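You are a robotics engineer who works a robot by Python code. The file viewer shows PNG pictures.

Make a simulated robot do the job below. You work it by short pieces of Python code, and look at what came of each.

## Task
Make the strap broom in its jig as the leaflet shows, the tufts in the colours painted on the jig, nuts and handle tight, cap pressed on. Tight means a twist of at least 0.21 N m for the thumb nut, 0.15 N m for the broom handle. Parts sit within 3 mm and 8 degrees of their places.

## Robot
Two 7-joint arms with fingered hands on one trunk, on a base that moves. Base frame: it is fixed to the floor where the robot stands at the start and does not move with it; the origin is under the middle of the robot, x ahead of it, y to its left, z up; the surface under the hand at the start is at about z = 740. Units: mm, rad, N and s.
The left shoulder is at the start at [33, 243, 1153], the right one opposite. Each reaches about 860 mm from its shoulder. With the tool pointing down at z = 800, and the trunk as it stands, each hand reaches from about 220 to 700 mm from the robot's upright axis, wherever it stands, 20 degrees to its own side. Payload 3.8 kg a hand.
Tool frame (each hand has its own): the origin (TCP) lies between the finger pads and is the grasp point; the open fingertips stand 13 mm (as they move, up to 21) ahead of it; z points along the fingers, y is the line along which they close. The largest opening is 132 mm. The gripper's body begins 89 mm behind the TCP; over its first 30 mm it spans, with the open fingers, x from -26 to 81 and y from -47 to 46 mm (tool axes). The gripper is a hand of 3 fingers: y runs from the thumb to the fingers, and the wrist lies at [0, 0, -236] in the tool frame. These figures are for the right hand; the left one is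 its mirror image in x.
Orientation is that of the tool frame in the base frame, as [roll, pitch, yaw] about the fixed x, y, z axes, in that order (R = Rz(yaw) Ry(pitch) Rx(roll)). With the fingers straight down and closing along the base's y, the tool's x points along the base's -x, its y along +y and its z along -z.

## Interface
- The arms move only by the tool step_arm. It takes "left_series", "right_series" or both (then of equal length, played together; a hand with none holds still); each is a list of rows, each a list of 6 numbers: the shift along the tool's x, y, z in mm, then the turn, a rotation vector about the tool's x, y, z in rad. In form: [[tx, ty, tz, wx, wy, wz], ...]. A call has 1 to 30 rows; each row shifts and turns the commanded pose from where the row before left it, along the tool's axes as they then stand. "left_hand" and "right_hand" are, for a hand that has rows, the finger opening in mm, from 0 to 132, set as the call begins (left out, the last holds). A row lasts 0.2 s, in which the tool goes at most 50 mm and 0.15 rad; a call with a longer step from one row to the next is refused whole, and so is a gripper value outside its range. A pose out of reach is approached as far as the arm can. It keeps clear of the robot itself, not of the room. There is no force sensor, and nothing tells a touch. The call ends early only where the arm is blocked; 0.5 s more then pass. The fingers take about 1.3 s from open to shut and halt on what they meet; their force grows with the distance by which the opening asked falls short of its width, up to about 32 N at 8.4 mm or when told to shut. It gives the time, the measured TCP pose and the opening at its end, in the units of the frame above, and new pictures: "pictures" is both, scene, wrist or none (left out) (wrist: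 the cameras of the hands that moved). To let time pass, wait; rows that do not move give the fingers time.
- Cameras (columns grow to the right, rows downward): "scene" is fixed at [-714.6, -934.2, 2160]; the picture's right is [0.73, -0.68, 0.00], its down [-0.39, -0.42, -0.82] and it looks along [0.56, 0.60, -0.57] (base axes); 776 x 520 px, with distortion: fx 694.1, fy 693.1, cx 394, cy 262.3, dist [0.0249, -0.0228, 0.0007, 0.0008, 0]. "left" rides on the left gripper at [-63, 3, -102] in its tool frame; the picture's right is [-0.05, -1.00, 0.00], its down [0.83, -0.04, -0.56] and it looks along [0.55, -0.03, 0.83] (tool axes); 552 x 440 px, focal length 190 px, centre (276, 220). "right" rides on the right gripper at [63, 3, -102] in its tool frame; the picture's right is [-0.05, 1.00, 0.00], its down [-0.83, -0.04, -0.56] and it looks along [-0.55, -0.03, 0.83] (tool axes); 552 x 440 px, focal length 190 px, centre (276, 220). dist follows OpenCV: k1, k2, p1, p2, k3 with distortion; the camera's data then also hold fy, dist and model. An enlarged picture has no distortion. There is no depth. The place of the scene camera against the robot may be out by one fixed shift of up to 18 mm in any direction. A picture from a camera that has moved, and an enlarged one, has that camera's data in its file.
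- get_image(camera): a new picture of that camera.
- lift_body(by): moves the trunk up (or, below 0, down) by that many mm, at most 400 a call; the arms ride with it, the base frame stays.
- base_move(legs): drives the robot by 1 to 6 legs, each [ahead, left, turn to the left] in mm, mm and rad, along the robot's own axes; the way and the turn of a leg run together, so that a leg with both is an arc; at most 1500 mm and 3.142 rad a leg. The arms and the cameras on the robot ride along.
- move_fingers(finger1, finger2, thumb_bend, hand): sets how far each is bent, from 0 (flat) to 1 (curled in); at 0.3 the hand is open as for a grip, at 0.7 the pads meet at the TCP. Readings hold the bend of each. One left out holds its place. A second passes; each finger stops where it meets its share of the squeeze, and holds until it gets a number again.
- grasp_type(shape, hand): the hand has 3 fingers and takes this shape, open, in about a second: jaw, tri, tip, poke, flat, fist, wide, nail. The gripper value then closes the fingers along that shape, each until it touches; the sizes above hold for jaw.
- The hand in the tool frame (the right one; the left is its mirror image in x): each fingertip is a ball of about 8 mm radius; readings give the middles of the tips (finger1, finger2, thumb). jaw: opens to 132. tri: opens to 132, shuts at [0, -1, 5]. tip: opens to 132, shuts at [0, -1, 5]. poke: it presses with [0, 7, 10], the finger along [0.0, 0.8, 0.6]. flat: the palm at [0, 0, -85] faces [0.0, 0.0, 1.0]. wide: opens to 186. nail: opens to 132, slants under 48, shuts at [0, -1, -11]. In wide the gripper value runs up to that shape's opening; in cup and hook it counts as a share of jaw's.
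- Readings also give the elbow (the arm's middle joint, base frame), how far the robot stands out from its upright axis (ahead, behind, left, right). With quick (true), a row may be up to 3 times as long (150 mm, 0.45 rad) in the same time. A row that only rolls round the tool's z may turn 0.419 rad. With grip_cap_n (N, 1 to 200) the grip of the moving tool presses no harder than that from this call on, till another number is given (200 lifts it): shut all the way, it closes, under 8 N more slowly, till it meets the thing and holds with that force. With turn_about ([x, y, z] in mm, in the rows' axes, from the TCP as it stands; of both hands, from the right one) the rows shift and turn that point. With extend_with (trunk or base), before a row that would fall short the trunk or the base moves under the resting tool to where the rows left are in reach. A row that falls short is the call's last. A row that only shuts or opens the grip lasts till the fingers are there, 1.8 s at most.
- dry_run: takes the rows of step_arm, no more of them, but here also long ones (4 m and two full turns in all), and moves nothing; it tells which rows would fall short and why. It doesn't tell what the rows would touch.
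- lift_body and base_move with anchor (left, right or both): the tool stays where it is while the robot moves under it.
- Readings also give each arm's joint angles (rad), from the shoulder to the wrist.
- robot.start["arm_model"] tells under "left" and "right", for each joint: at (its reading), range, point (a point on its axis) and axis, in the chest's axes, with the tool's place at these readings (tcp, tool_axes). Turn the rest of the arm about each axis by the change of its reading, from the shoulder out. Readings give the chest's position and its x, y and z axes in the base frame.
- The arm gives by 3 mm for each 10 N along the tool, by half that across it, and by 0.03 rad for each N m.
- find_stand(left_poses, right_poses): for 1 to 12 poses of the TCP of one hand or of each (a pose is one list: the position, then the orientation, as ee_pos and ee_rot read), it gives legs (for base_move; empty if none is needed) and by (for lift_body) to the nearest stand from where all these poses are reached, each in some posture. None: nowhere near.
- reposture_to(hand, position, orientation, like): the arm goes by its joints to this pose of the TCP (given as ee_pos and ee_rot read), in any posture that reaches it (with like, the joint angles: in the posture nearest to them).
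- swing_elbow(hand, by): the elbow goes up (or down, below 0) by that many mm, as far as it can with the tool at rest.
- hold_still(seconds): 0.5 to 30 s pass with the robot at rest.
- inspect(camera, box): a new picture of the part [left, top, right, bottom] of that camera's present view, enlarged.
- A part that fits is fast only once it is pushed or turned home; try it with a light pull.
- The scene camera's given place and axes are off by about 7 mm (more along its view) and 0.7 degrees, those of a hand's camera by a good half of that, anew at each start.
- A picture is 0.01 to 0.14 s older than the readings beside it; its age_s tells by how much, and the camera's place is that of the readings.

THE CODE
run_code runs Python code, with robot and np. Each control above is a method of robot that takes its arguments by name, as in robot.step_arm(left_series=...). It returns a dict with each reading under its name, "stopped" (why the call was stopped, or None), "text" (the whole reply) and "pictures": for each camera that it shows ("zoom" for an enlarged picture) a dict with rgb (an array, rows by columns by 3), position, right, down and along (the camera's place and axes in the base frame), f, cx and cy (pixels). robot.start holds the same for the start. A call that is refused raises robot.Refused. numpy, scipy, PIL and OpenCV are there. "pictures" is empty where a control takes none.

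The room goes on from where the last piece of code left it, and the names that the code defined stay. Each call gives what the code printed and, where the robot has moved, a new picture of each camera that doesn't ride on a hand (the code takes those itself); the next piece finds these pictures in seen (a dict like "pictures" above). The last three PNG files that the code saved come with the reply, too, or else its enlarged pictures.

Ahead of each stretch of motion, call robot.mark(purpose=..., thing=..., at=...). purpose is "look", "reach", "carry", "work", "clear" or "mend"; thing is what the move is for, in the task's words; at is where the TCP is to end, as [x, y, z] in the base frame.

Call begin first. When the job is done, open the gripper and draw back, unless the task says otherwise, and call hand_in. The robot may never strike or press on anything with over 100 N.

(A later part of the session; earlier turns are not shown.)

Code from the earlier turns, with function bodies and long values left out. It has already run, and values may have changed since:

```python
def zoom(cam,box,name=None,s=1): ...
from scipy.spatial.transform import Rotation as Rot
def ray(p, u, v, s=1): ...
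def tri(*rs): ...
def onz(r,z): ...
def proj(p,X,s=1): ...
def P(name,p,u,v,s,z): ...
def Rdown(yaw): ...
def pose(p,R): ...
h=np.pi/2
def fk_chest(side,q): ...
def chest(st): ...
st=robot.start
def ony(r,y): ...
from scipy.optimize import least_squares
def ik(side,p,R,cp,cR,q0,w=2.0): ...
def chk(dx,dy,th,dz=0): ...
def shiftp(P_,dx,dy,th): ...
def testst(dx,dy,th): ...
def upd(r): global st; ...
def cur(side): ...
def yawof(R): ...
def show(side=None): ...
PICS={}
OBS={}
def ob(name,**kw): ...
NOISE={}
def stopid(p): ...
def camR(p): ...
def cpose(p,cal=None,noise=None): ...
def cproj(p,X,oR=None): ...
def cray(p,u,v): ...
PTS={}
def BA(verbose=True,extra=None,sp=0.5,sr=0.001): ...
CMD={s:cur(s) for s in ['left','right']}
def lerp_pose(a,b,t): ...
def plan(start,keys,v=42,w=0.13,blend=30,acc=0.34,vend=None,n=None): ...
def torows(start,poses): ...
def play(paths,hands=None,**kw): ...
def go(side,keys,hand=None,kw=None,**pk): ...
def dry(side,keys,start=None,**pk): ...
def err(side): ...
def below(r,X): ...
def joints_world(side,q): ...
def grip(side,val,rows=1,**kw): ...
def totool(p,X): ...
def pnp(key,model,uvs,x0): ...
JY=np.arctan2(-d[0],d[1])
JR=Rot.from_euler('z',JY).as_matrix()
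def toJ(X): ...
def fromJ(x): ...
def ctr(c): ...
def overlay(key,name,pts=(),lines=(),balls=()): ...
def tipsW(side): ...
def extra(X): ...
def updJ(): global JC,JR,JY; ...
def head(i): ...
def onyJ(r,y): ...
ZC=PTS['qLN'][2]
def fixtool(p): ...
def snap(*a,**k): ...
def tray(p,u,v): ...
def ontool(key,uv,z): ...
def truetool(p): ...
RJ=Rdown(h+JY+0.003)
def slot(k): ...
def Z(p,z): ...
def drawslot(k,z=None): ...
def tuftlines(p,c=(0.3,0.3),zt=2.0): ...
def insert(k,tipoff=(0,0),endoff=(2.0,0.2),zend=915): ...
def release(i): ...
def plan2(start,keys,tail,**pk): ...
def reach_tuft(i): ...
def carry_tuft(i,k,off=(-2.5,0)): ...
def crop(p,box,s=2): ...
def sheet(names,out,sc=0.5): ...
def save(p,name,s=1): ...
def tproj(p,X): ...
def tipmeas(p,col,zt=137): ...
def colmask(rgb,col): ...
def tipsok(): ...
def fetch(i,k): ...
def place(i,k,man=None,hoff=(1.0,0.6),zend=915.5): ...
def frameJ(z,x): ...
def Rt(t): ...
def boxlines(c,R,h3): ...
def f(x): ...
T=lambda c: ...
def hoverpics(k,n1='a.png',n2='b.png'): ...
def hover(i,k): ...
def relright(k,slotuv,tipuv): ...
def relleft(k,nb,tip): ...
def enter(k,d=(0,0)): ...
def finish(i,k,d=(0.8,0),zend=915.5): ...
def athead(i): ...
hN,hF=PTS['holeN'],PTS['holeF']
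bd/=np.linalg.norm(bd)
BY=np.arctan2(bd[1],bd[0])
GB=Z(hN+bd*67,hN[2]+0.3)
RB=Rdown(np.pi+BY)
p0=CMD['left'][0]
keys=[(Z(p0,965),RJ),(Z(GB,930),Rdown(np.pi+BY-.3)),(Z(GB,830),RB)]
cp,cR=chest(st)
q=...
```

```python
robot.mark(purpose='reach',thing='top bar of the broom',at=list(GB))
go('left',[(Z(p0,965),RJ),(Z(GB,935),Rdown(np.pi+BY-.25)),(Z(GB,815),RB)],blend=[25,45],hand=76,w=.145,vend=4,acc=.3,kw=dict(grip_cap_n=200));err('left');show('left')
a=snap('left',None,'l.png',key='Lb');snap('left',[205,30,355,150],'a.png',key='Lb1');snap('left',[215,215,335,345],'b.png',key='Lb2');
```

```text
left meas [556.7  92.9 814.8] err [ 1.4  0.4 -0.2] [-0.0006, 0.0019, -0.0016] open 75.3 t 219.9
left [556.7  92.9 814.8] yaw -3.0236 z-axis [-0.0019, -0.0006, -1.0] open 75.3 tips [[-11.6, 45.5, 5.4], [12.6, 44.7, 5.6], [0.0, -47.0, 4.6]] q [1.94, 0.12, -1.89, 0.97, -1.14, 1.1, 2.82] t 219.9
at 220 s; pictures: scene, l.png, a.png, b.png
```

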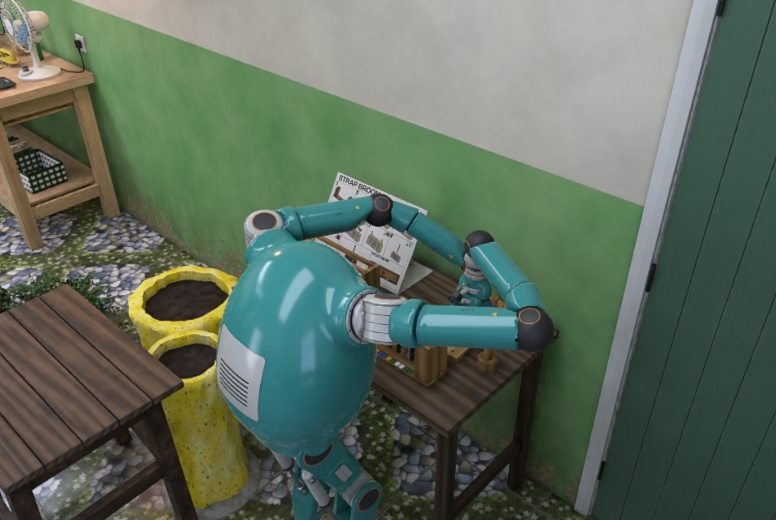

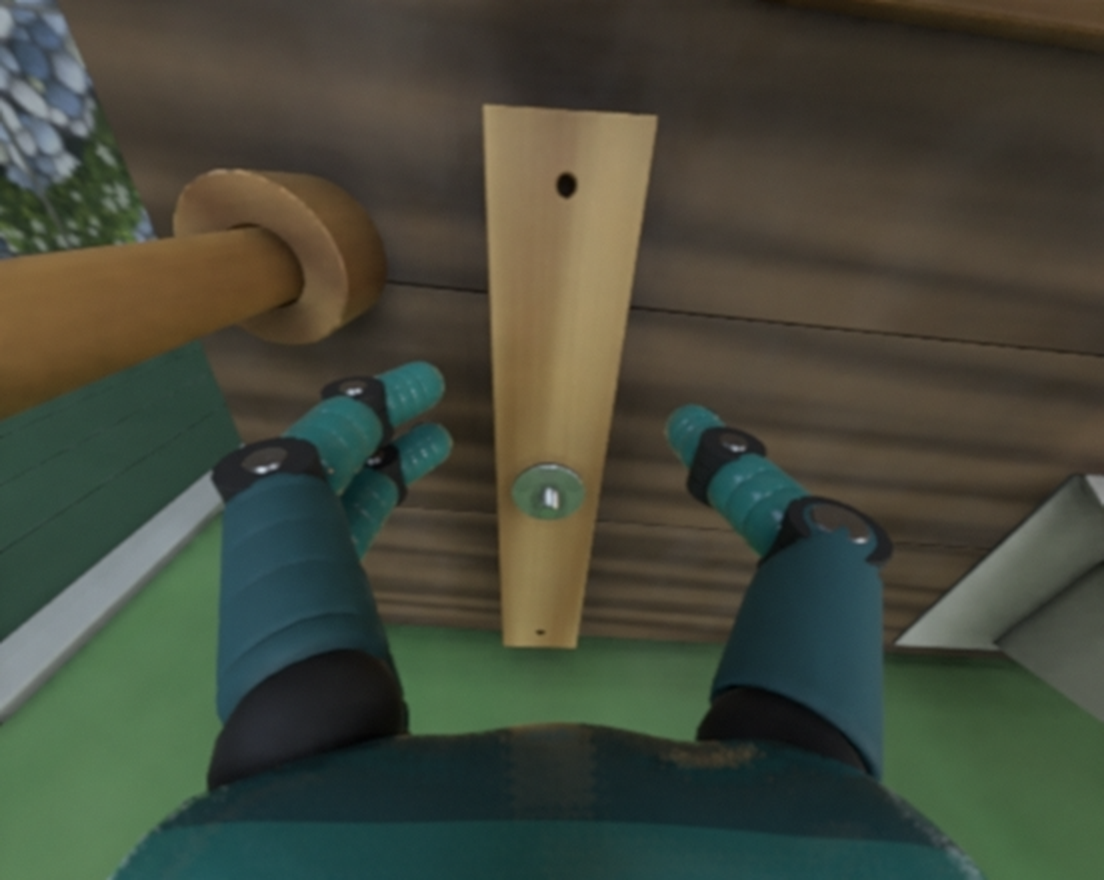

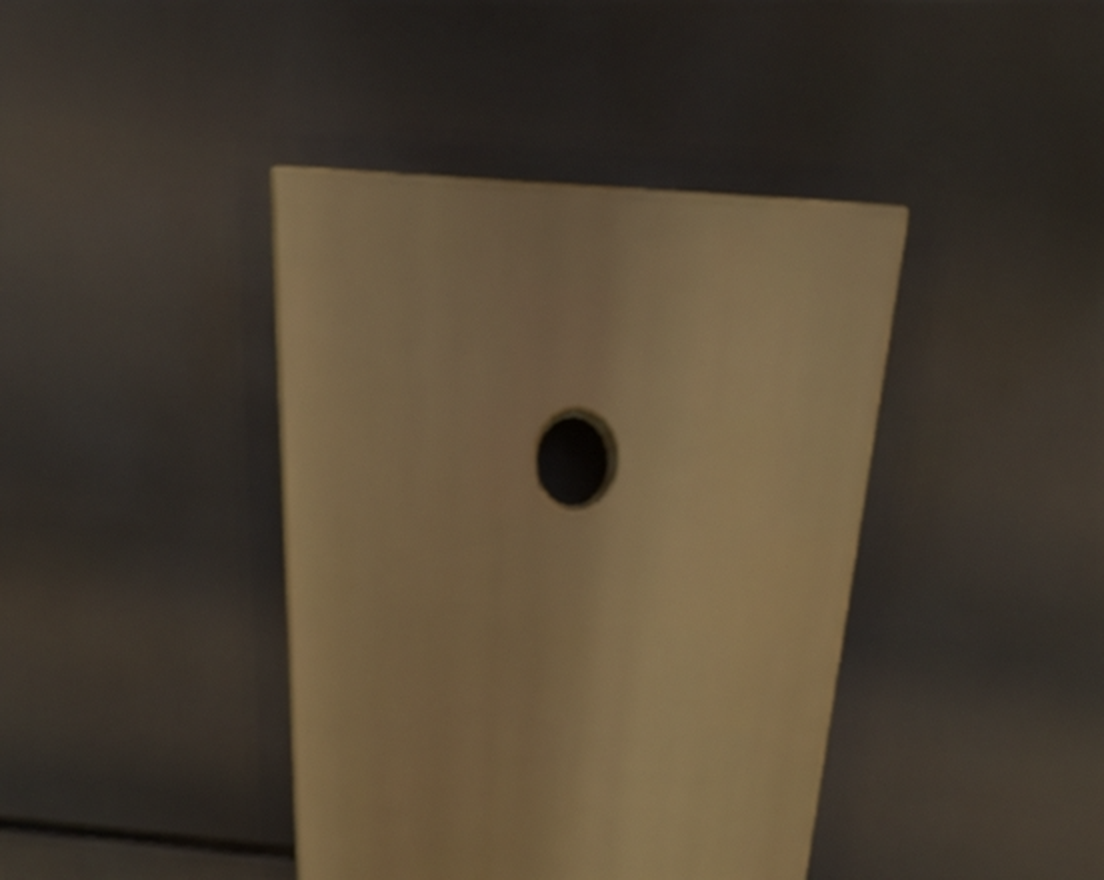

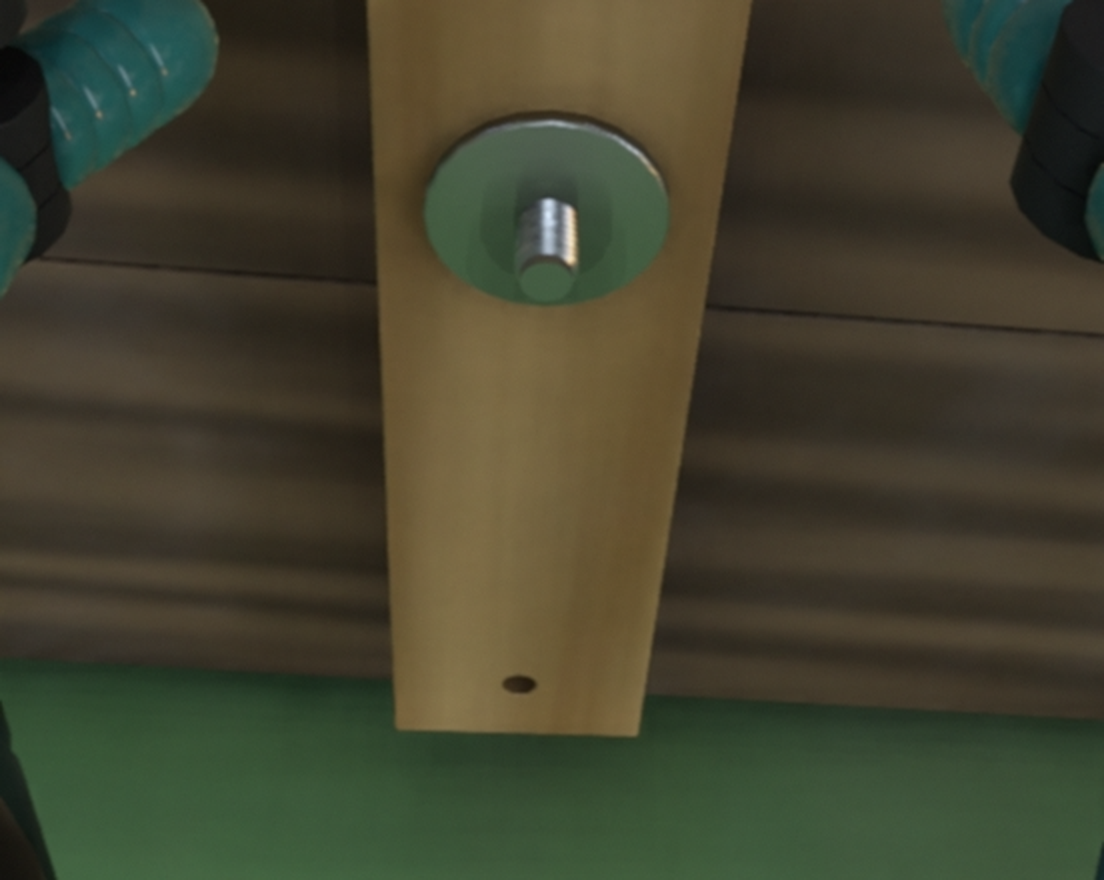

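```python
ob('holeN',Lb1=(577,458));ob('bNR',Lb1=(272,166));ob('bNL',Lb1=(909,207));ob('holeF',Lb2=(519,684));ob('bFR',Lb2=(396,729));ob('bFL',Lb2=(639,737));ob('bstud',Lb2=(546,282))
del OBS[('rackRNo','R10')]
BA(extra=extra,verbose=False,sp=0.6);updJ()
for n in ['holeN','holeF','bstud','bNR','bNL','bFR','bFL','htop','nut1','nut2','qstudL','qLN']: print(n,PTS[n])
print(NOISE[stopid(PICS['Lb1'])],truetool('Lb1'),CMD['left'][0])
hN,hF=PTS['holeN'],PTS['holeF'];bd=(hF-hN);print(np.linalg.norm(bd));bd/=np.linalg.norm(bd);BY=np.arctan2(bd[1],bd[0]);print(BY)
print('hole dia',np.linalg.norm(onz(cray('Lb1',535,456),hN[2])-onz(cray('Lb1',619,461),hN[2])),'stud dia',np.linalg.norm(onz(cray('L12b',546,455),927)-onz(cray('L12b',625,459),927)))
print('bstud dia',np.linalg.norm(onz(cray('Lb2',515,272),778)-onz(cray('Lb2',579,275),778)),'washer',np.linalg.norm(onz(cray('Lb2',425,205),766)-onz(cray('Lb2',670,213),766)))
```

```text
cost 112.66445984951832 nobs 222
left [-2.1 -0.7 -6.9] [0.0024, -0.0004, -0.0019] sd [0.4 0.5 0.6] [0.001, 0.0011, 0.001]
right [1.3 2.6 4.7] [-0.0014, -0.0007, 0.0008] sd [0.4 0.5 0.7] [0.0009, 0.001, 0.001]
scene [ 0.2 -2.7  2.6] [0.0056, 0.0048, 0.0036] sd [3.2 3.1 4. ] [0.0015, 0.0015, 0.0018]
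  bad LrimNo L1b [-4.3 -0.9]
  bad bstud L8b [1.5 4.8]
  bad LrimNi zL1 [-3.9  1.7]
jig [372.1 229.2 880.3] 0.07212372176051514
holeN [488.6  84.5 764. ]
holeF [766.4 118.1 764. ]
bstud [627.7 101.4 780.4]
bNR [472.5  54.6 764. ]
bNL [465.7 109.6 763.9]
bFR [789.6  93.1 764. ]
bFL [783.2 148.6 764. ]
htop [530.5 -15.3 997.8]
nut1 [409.4 715.6 753.3]
nut2 [405.7 552.9 753.4]
qstudL [362.1 369.9 929.7]
qLN [330.6 392.1 892.2]
[-0.2 -0.3  0.1  0.  -0.  -0. ] [556.8  93.5 815.5] [555.3  92.5 815. ]
279.8418334517895
0.12040903452955028
hole dia 7.95639754657176 stud dia 6.001658927148576
bstud dia 9.857434503932566 washer 39.341608428549485
at 220 s; pictures: none, as the robot has not moved
```

```python
RB=Rdown(np.pi+BY+0.0016);GB=Z(hN+bd*67,763.6)+RB[:,1]*2.0-[1.4,0.7,0]
go('left',[(GB,RB)],v=20,vend=4,acc=.5);err('left')
grip('left',0);err('left');show('left')
snap('left',[195,10,375,170],'tmp/1.jpg',key='Lb3');snap('left',[215,255,335,365],'tmp/2.jpg',key='Lb4');sheet(['tmp/1.jpg','tmp/2.jpg'],'a.png',.65)
p0=CMD['left'][0]
RJ=Rdown(h+JY)
GT=fromJ([0.4-3.5,141-67,0])
keys=[(Z(p0,935),RB),([520,190,966],Rdown(np.pi+BY-.35)),([430,285,966],Rdown(np.pi+BY-1.05)),(Z(GT,966),RJ)]
for P_,R_ in plan(CMD['left'],keys,blend=[50,50,40],w=.12)[::2]: print(P_,'far end',P_+R_@[235,28,22],P_+R_@[235,-28,22],'near',P_+R_@[-87,0,22])
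dry('left',keys,blend=[50,50,40],w=.12);
```

```text
left meas [556.6  91.8 761.8] err [ 2.6  1.9 -1.8] [0.0013, 0.0022, 0.004] open 75.3 t 221.4
left meas [556.5  91.8 761.5] err [ 2.5  1.9 -2.1] [0.0013, 0.0022, 0.004] open 50.6 t 222.9
left [556.5  91.8 761.5] yaw -3.0156 z-axis [-0.0022, 0.0013, -1.0] open 50.6 tips [[-11.8, 33.1, 4.7], [11.4, 33.5, 4.1], [0.0, -34.0, 3.7]] q [1.83, 0.04, -1.92, 0.84, -1.17, 1.06, 2.78] t 222.9
[554.   89.9 777.2] far end [790.6  90.7 755.2] [783.8 146.3 755.2] near [467.6  79.3 755.2]
[554.   89.9 844.5] far end [790.6  90.7 822.5] [783.8 146.3 822.5] near [467.6  79.3 822.5]
[551.   98.5 923. ] far end [787.6  92.1 901. ] [782.5 147.9 901. ] near [464.4  90.6 901. ]
[530.1 159.5 956.4] far end [759.9 102.7 934.4] [766.8 158.2 934.4] near [443.8 170.2 934.4]
[504.2 206.6 965.9] far end [715.   99.1 943.9] [734.4 151.7 943.9] near [422.5 236.6 943.9]
[474.8 237.7 966. ] far end [655.8  85.3 944. ] [686.5 132.1 944. ] near [402.1 285.5 944. ]
[445.4 268.8 966. ] far end [587.1  79.3 944. ] [627.7 117.9 944. ] near [385.4 331.8 944. ]
[417.3 288.4 966. ] far end [512.3  71.7 944. ] [560.6 100.1 944. ] near [373.1 363.4 944. ]
[390.6 295.5 966. ] far end [434.   62.9 944. ] [487.5  79.6 944. ] near [364.6 378.6 944. ]
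[368.2 301.5 966. ] far end [366.4  64.9 944. ] [422.1  71.1 944. ] near [358.6 388.  944. ]
20 rows: every row is in reach
left fingertips at the last pose, as now bent (base frame): [[331.0, 312.0, 960.0], [333.0, 288.0, 960.0], [399.0, 305.0, 961.0]]
at 223 s; pictures: scene, a.png
```

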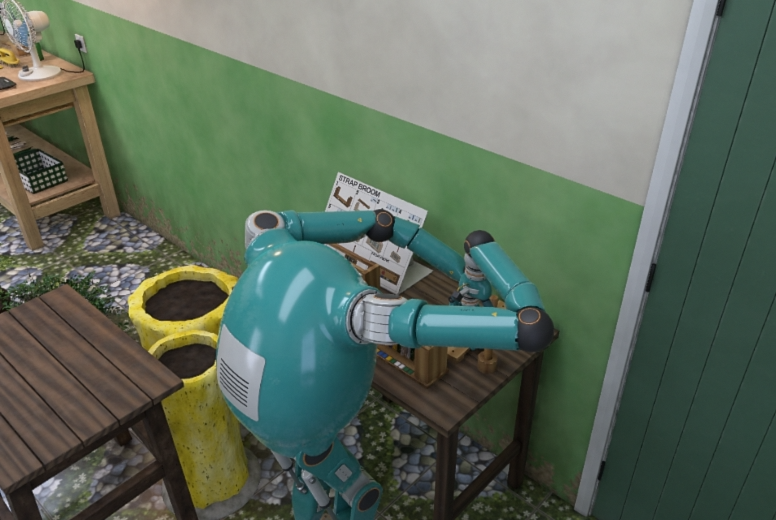

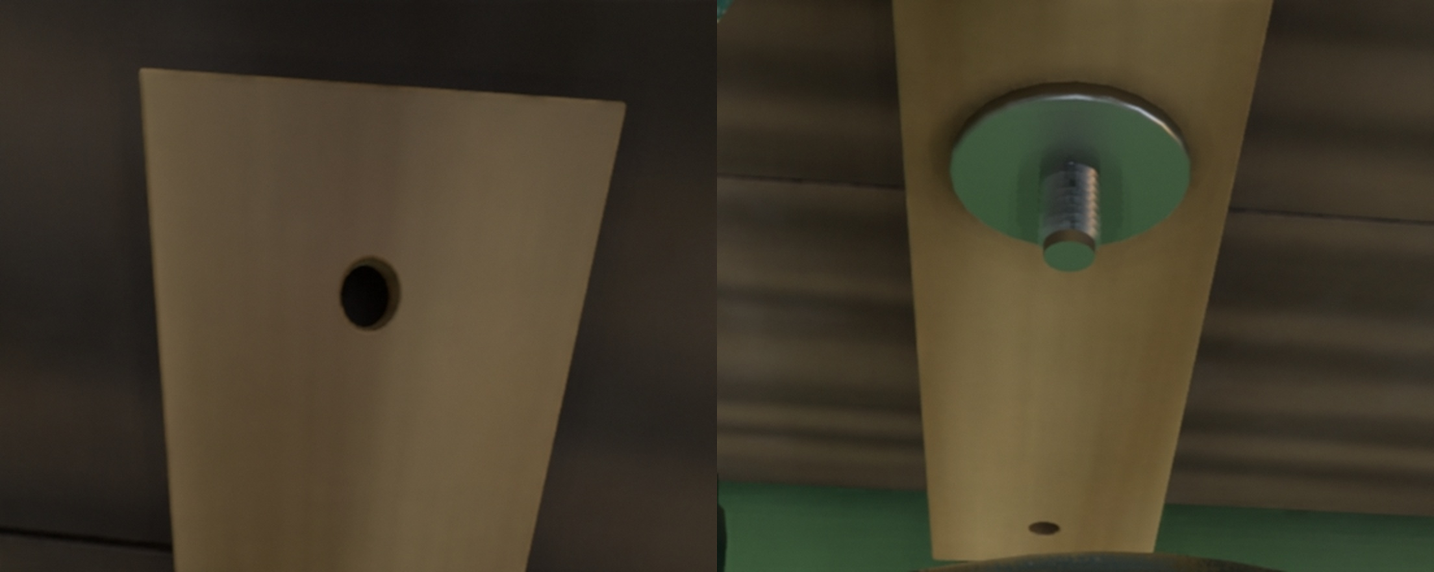

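```python
GT=fromJ([0.3-1.0,141-68,0])
robot.mark(purpose='carry',thing='top bar of the broom',at=list(Z(GT,912)))
keys=[(Z(p0,935),RB),([520,190,968],Rdown(np.pi+BY-.35)),([430,285,968],Rdown(np.pi+BY-1.05)),(Z(GT,968),RJ),(Z(GT,961),RJ)]
go('left',keys,blend=[50,50,40,4],w=.12,v=40,acc=.27,vend=2);err('left');show('left')
snap('left',[195,10,375,170],'a.png',key='Lc1');snap('left',[215,255,335,365],'b.png',key='Lc2');snap('right',[360,90,500,210],'c.png',key='Rc');
```

```text
left meas [369.2 304.1 958.4] err [ 3.1  2.2 -2.6] [0.0017, -0.0085, 0.0297] open 49.7 t 227.8
left [369.2 304.1 958.4] yaw 1.6726 z-axis [0.0084, 0.0019, -1.0] open 49.7 tips [[-11.8, 33.1, 4.7], [12.0, 30.4, 5.0], [0.0, -34.0, 3.7]] q [2.2, 1.02, -1.75, 2.38, -1.36, 1.13, 1.8] t 227.8
at 228 s; pictures: scene, a.png, b.png, c.png
```

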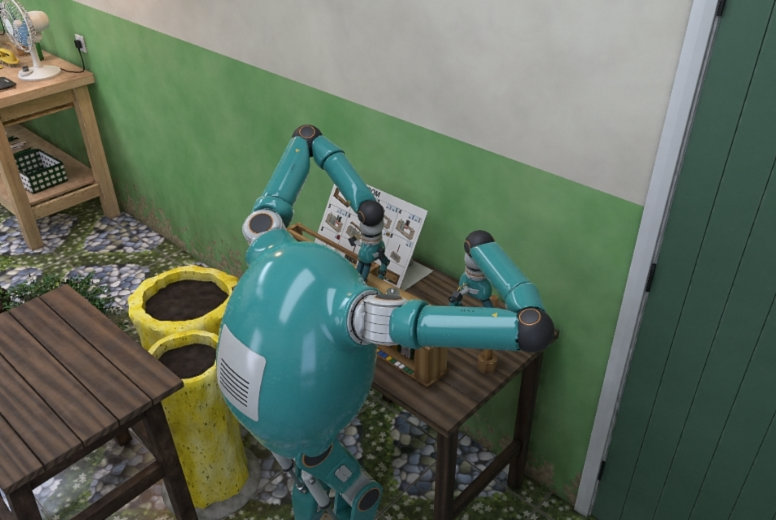

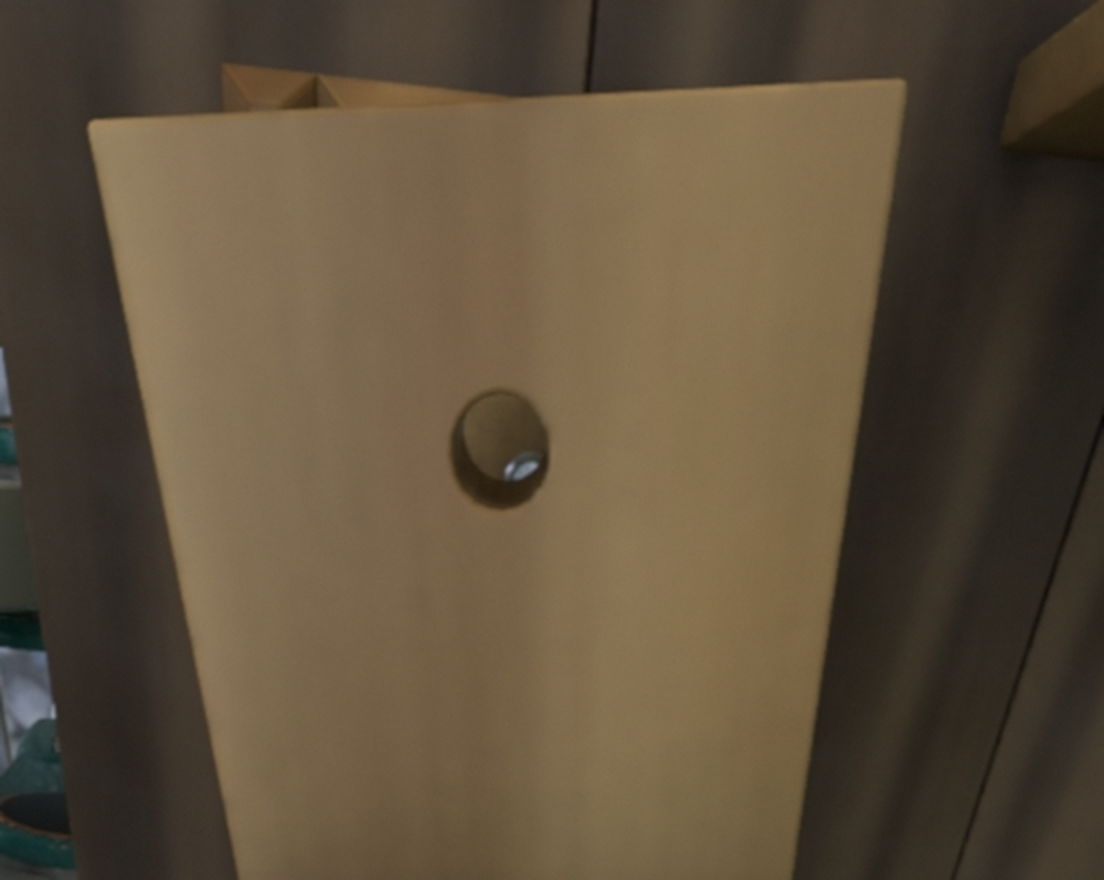

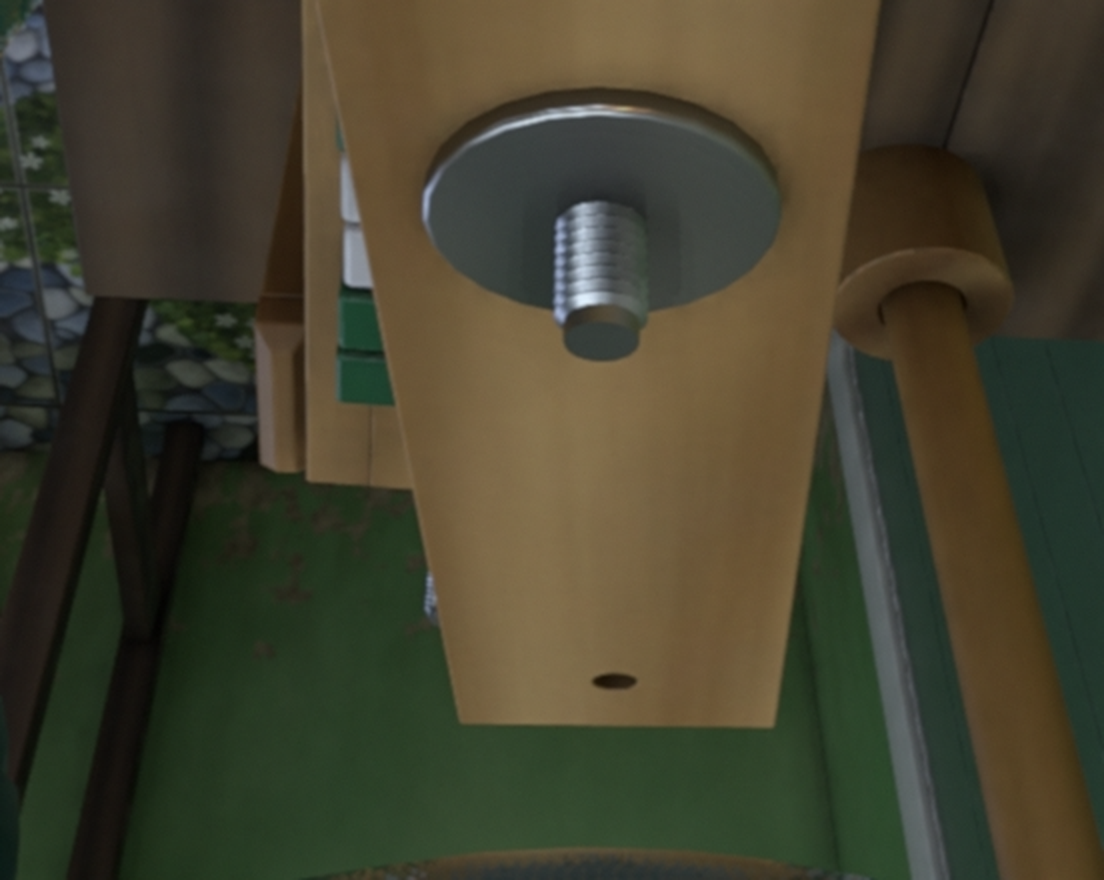

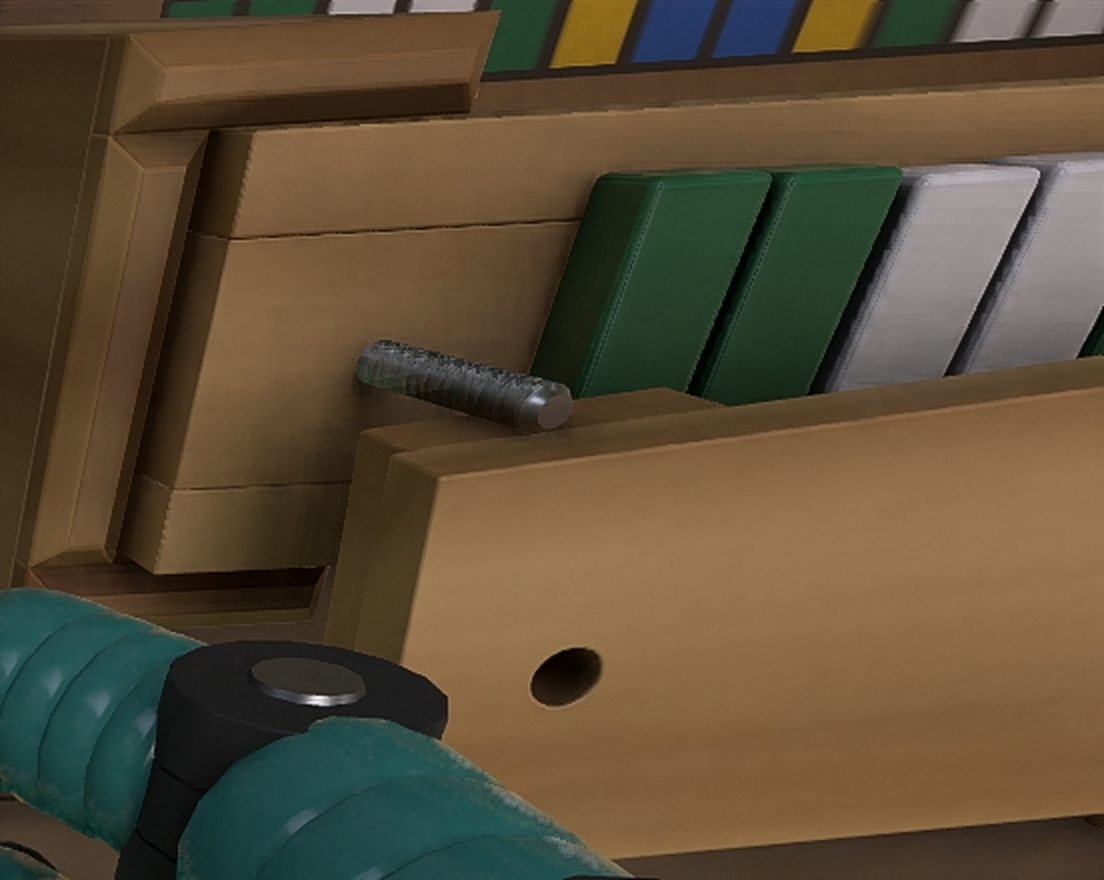

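```python
def fitbar(obs,x0,w=None):
    def f(x):
        R=Rot.from_rotvec(x[3:6]).as_matrix()
        return np.concatenate([cproj(PICS[k],fromJ(x[:3]+R@np.array(m,float)+(x[6:9] if PICS[k]['cam']=='right' else 0)))-uv for k,m,uv in obs]+[x[6:9]*1.5])
    r=least_squares(f,list(x0)+[0,0,0]);R=Rot.from_rotvec(r.x[3:6]).as_matrix()
    print('c',r.x[:3],'rot',np.round(r.x[3:6],4).tolist(),'Roff',r.x[6:],'res',np.abs(r.fun).max().round(1))
    print('hole bottoms L',r.x[:3]+R@[0,140,-23],'R',r.x[:3]+R@[0,-140,-23],'R in right cam',r.x[:3]+R@[0,-140,-23]+r.x[6:]);return r.x[:3],R
W=27.8;Lh=159.6
c,Rb=fitbar([('Lc1',(-W,Lh,0),(88,120)),('Lc1',(W,Lh,0),(906,78)),('Lc1',(0,140,0),(500,449)),('Lc2',(-W,-Lh,0),(459,723)),('Lc2',(W,-Lh,0),(775,728)),('Lc2',(0,-140,0),(614,681)),('Lc2',(0,0,16.4),(602,342)),
 ('Rc',(-W,-Lh,0),(440,477)),('Rc',(0,-140,0),(566,677))],[0,0,950,0,0,0])
print('stud R top',toJ(onz(cray('Rc',555,410),929.7)),'base',toJ(onz(cray('Rc',374,364),892)),'comb corner',toJ(onz(cray('Rc',252,131),892)),toJ(onz(cray('Lc2',307,481),892)),'rim',toJ(onz(cray('Lc1',222,64),880.3)))
print('tool',toJ(PICS['Lc1']['tp']),toJ(CMD['left'][0]))
```

```text
c [ 11.3   4.  954.7] rot [0.0886, -0.028, 0.1156] Roff [ 0.6 -0.7  0. ] res 4.7
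hole bottoms L [ -4.5 144.6 943.9] R [  28.1 -132.5  919.7] R in right cam [  28.6 -133.2  919.7]
stud R top [  -1.6 -139.4  929.7] base [   0.2 -139.4  892. ] comb corner [ -30.6 -165.3  892. ] [ -31.3 -165.5  892. ] rim [-43.1 180.6 880.3]
tool [  3.1  74.4 959.7] [ -0.7  73.  961. ]
at 228 s; pictures: none, as the robot has not moved
```

```python
robot.mark(purpose='mend',thing='top bar of the broom',at=list(CMD['left'][0]+[0,0,2]))
def RotJ(rx,ry,rz): return JR@Rot.from_rotvec([0,0,rz]).as_matrix()@Rot.from_rotvec([rx,ry,0]).as_matrix()@JR.T
p0=CMD['left'][0].copy()
seq=[(0.0,.05,0,0),(-.03,.10,1,.01),(-.08,.11,2,.02),(-.105,.07,3,.022),(-.11,.025,3,.022),(-.11,0,3,.022)]
play({'left':[(p0+[0,0,dz],RotJ(rx,ry,rz)@RJ) for rx,rz,dz,ry in seq]});err('left');show('left')
def barpics(n):
    snap('left',[195,10,375,170],'a.png',key='L1'+n);snap('left',[215,255,335,365],'b.png',key='L2'+n);snap('right',[380,90,552,230],'c.png',key='R'+n)
barpics('d')
```

```text
left meas [369.9 302.9 963.4] err [ 3.8  1.  -0.6] [0.0012, -0.0024, 0.0257] open 49.7 t 229.6
left [369.9 302.9 963.4] yaw 1.6675 z-axis [-0.0088, -0.1102, -0.9939] open 49.7 tips [[-11.8, 33.1, 4.7], [12.3, 31.4, 6.5], [0.0, -34.0, 3.7]] q [2.15, 1.12, -1.72, 2.4, -1.36, 1.07, 1.72] t 229.6
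at 230 s; pictures: scene, a.png, b.png, c.png
```

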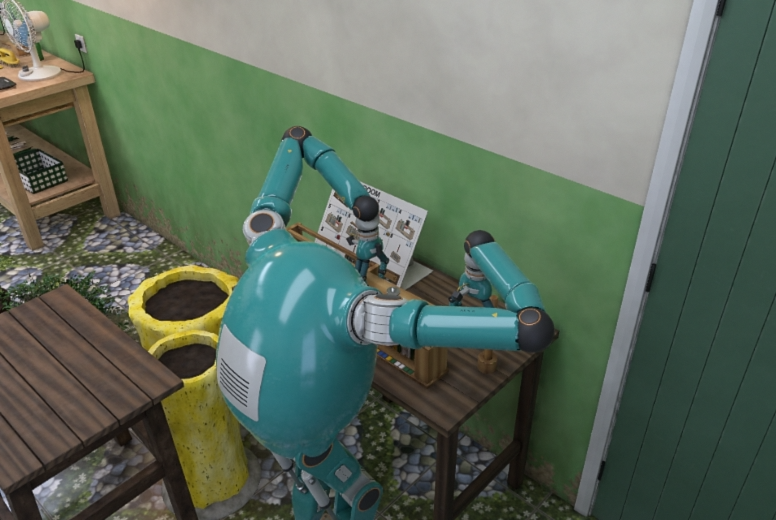

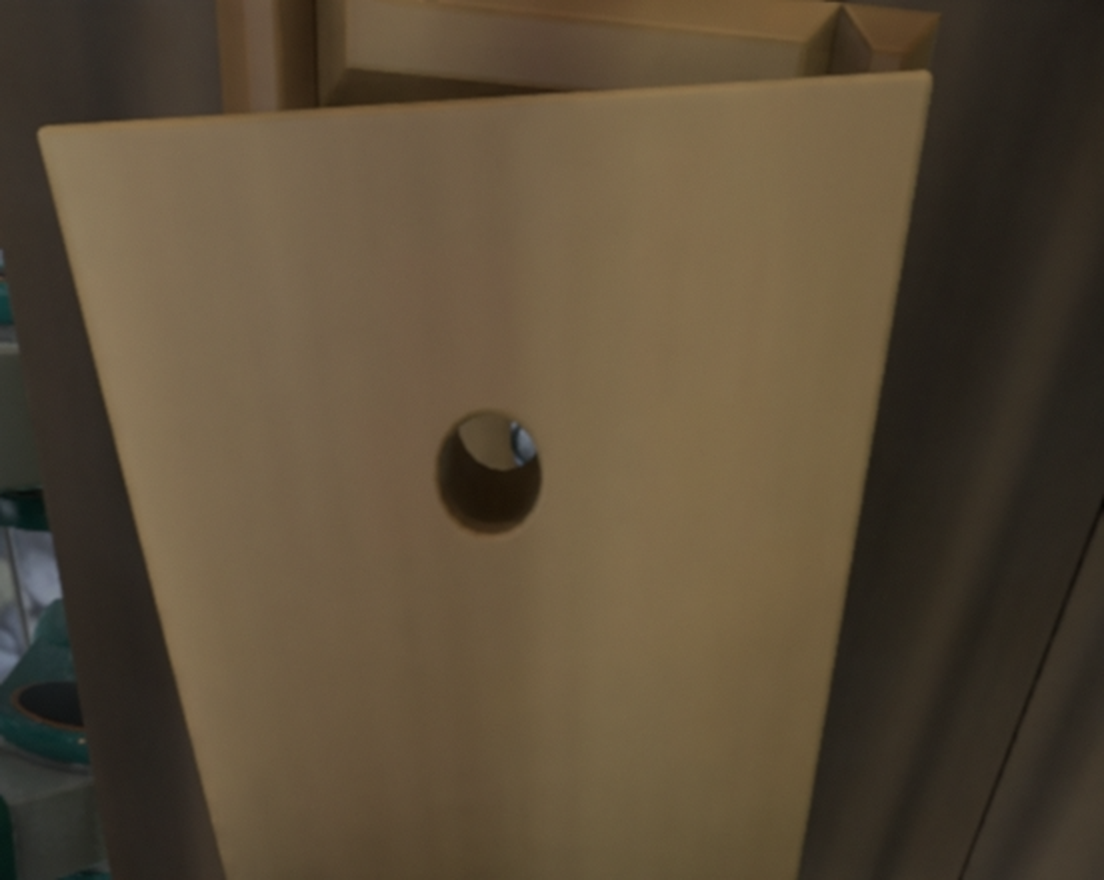

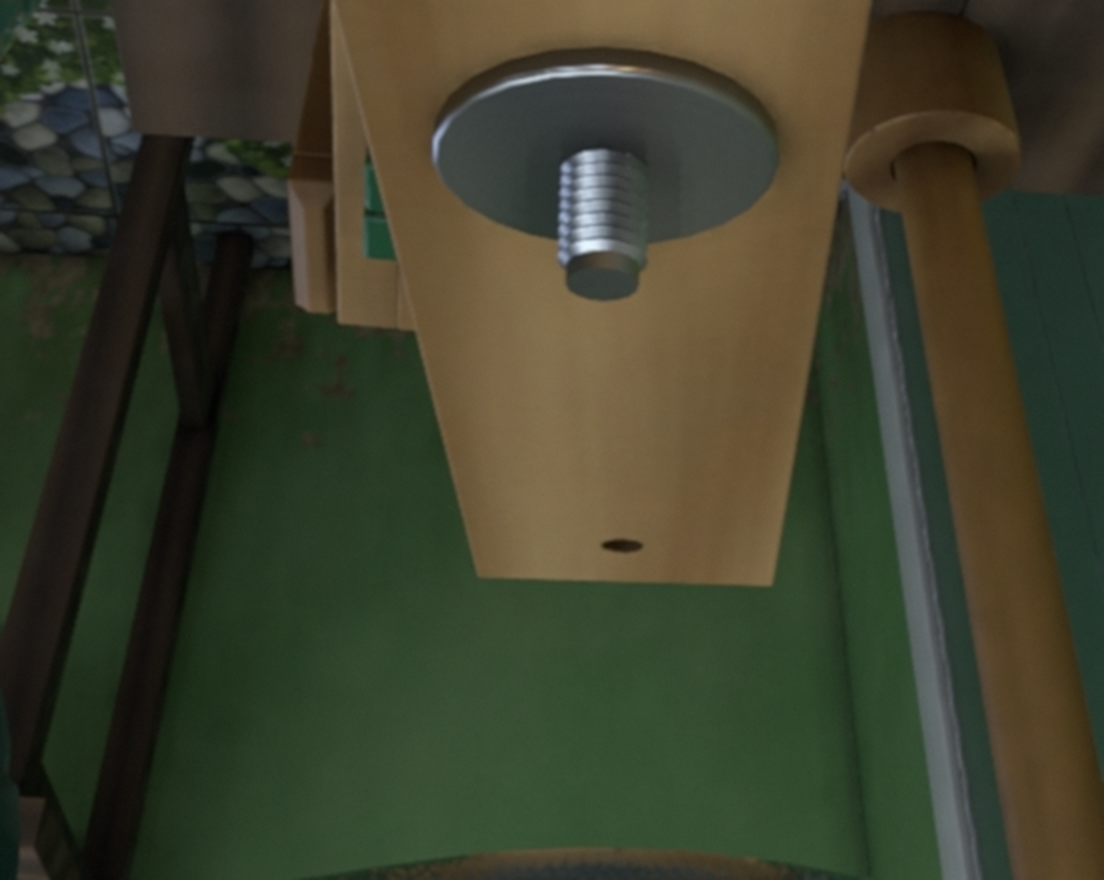

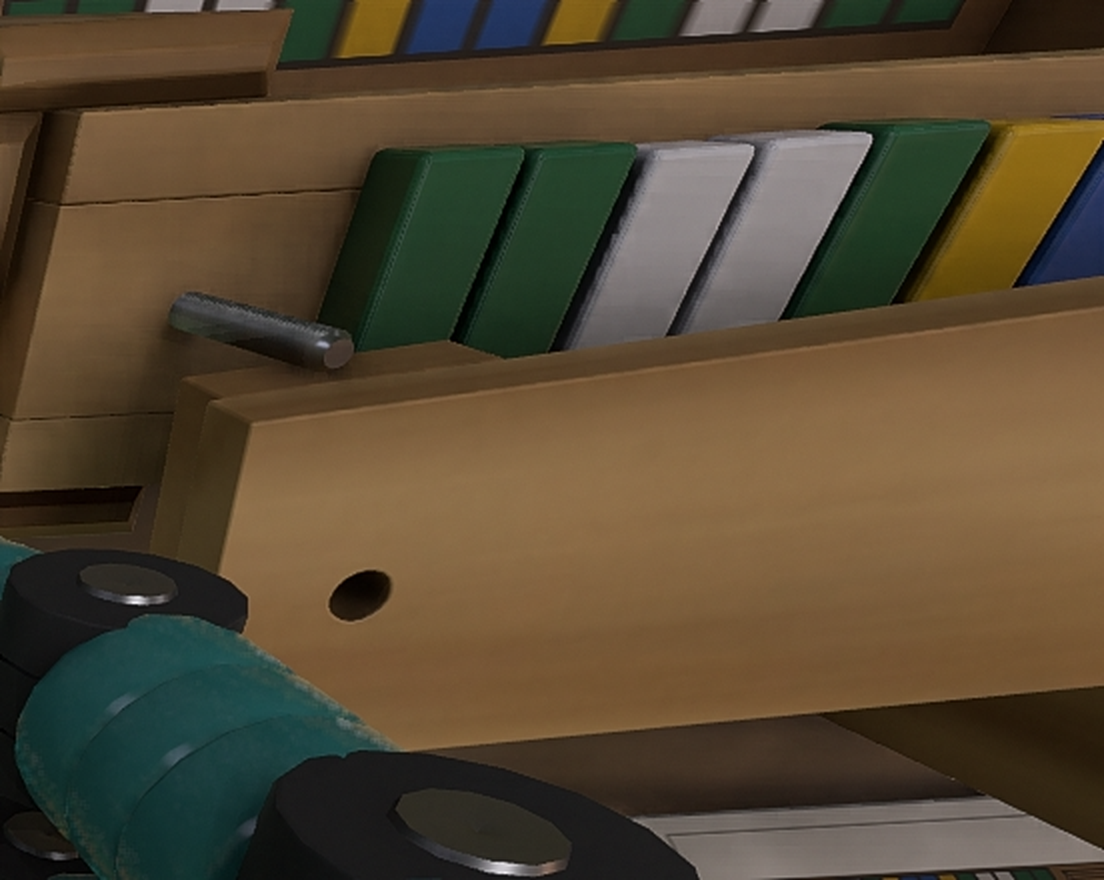

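```python
c,Rb=fitbar([('L1d',(-W,Lh,0),(37,127)),('L1d',(W,Lh,0),(932,70)),('L1d',(0,140,0),(489,471)),('L2d',(-W,-Lh,0),(478,577)),('L2d',(W,-Lh,0),(773,586)),('L2d',(0,-140,0),(622,545)),('L2d',(0,0,16.4),(603,283)),
 ('Rd',(-W,-Lh,0),(251,422)),('Rd',(0,-140,0),(360,595))],[0,0,950,0,0,0])
p=PICS['L1d'];print('left tips in bar frame',[Rb.T@(toJ(p['tp']+p['tR']@np.array(t))-c) for t in st['left_fingertips']])
byaw=np.arctan2(-Rb[0,1],Rb[1,1]);RG=Rdown(h+JY+byaw)
gJ=c+Rb@np.array([0,-72,-5.5]);GR=fromJ(gJ)+[0,0,4.8]+RG[:,1]*1.0;print(gJ,GR,byaw)
err('right')
keys=[([400,40,1012],Rdown(.8)),(Z(GR,1005),RG),(Z(GR,GR[2]+22),RG)]
dry('right',keys+[(GR,RG)],blend=[40,25,5],w=.145);
```

```text
c [ 12.2   2.  958.2] rot [0.0828, -0.0139, 0.1184] Roff [-0.3 -0.2  0.3] res 4.0
hole bottoms L [ -4.2 142.5 946.7] R [  29.  -134.6  923.8] R in right cam [  28.7 -134.7  924.1]
left tips in bar frame [array([-31.9,  85.3,  -6.6]), array([-32.4,  61.2,  -3.8]), array([33.8, 67.5, -5.3])]
[ 20.8 -68.8 946.8] [396.8 161.9 951.6] 0.11927095596035517
right meas [ 401.3  -48.9 1008.5] err [ 1.3  1.1 -1.5] [0.0033, 0.0042, -0.0001] open 82.3 t 229.6
15 rows: every row is in reach
right fingertips at the last pose, as now bent (base frame): [[350.0, 140.0, 946.0], [346.0, 163.0, 946.0], [447.0, 171.0, 947.0]]
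at 230 s; pictures: scene
```

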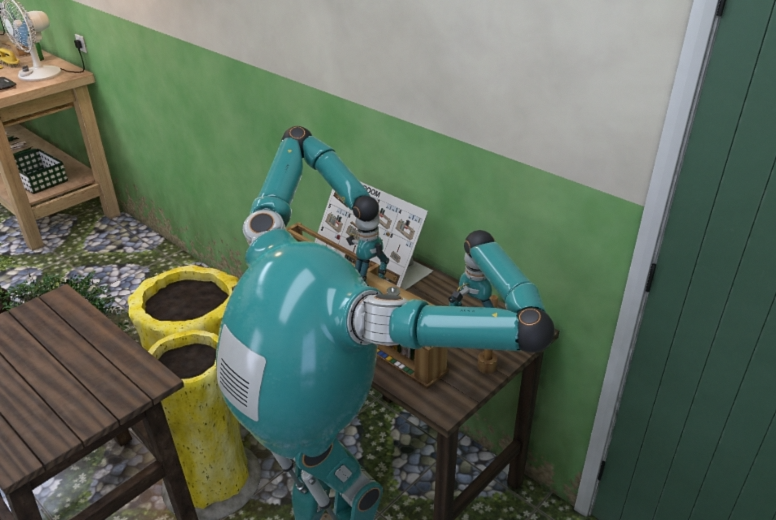

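```python
robot.mark(purpose='mend',thing='top bar of the broom',at=list(GR))
go('right',keys,blend=[40,25],w=.145,hand=78,vend=3,acc=.35);err('right');err('left')
snap('right',[190,15,370,175],'a.png',key='Re1');snap('right',[200,215,350,365],'b.png',key='Re2');snap('left',[215,255,335,365],'c.png',key='Le2');
```

```text
right meas [396.7 160.7 970.8] err [-0.1 -1.2 -2.8] [0.0026, 0.0021, 0.0024] open 77.4 t 232.9
left meas [370.  302.7 963.3] err [ 3.9  0.8 -0.7] [0.0055, -0.006, 0.0232] open 49.7 t 232.9
at 233 s; pictures: scene, a.png, b.png, c.png
```

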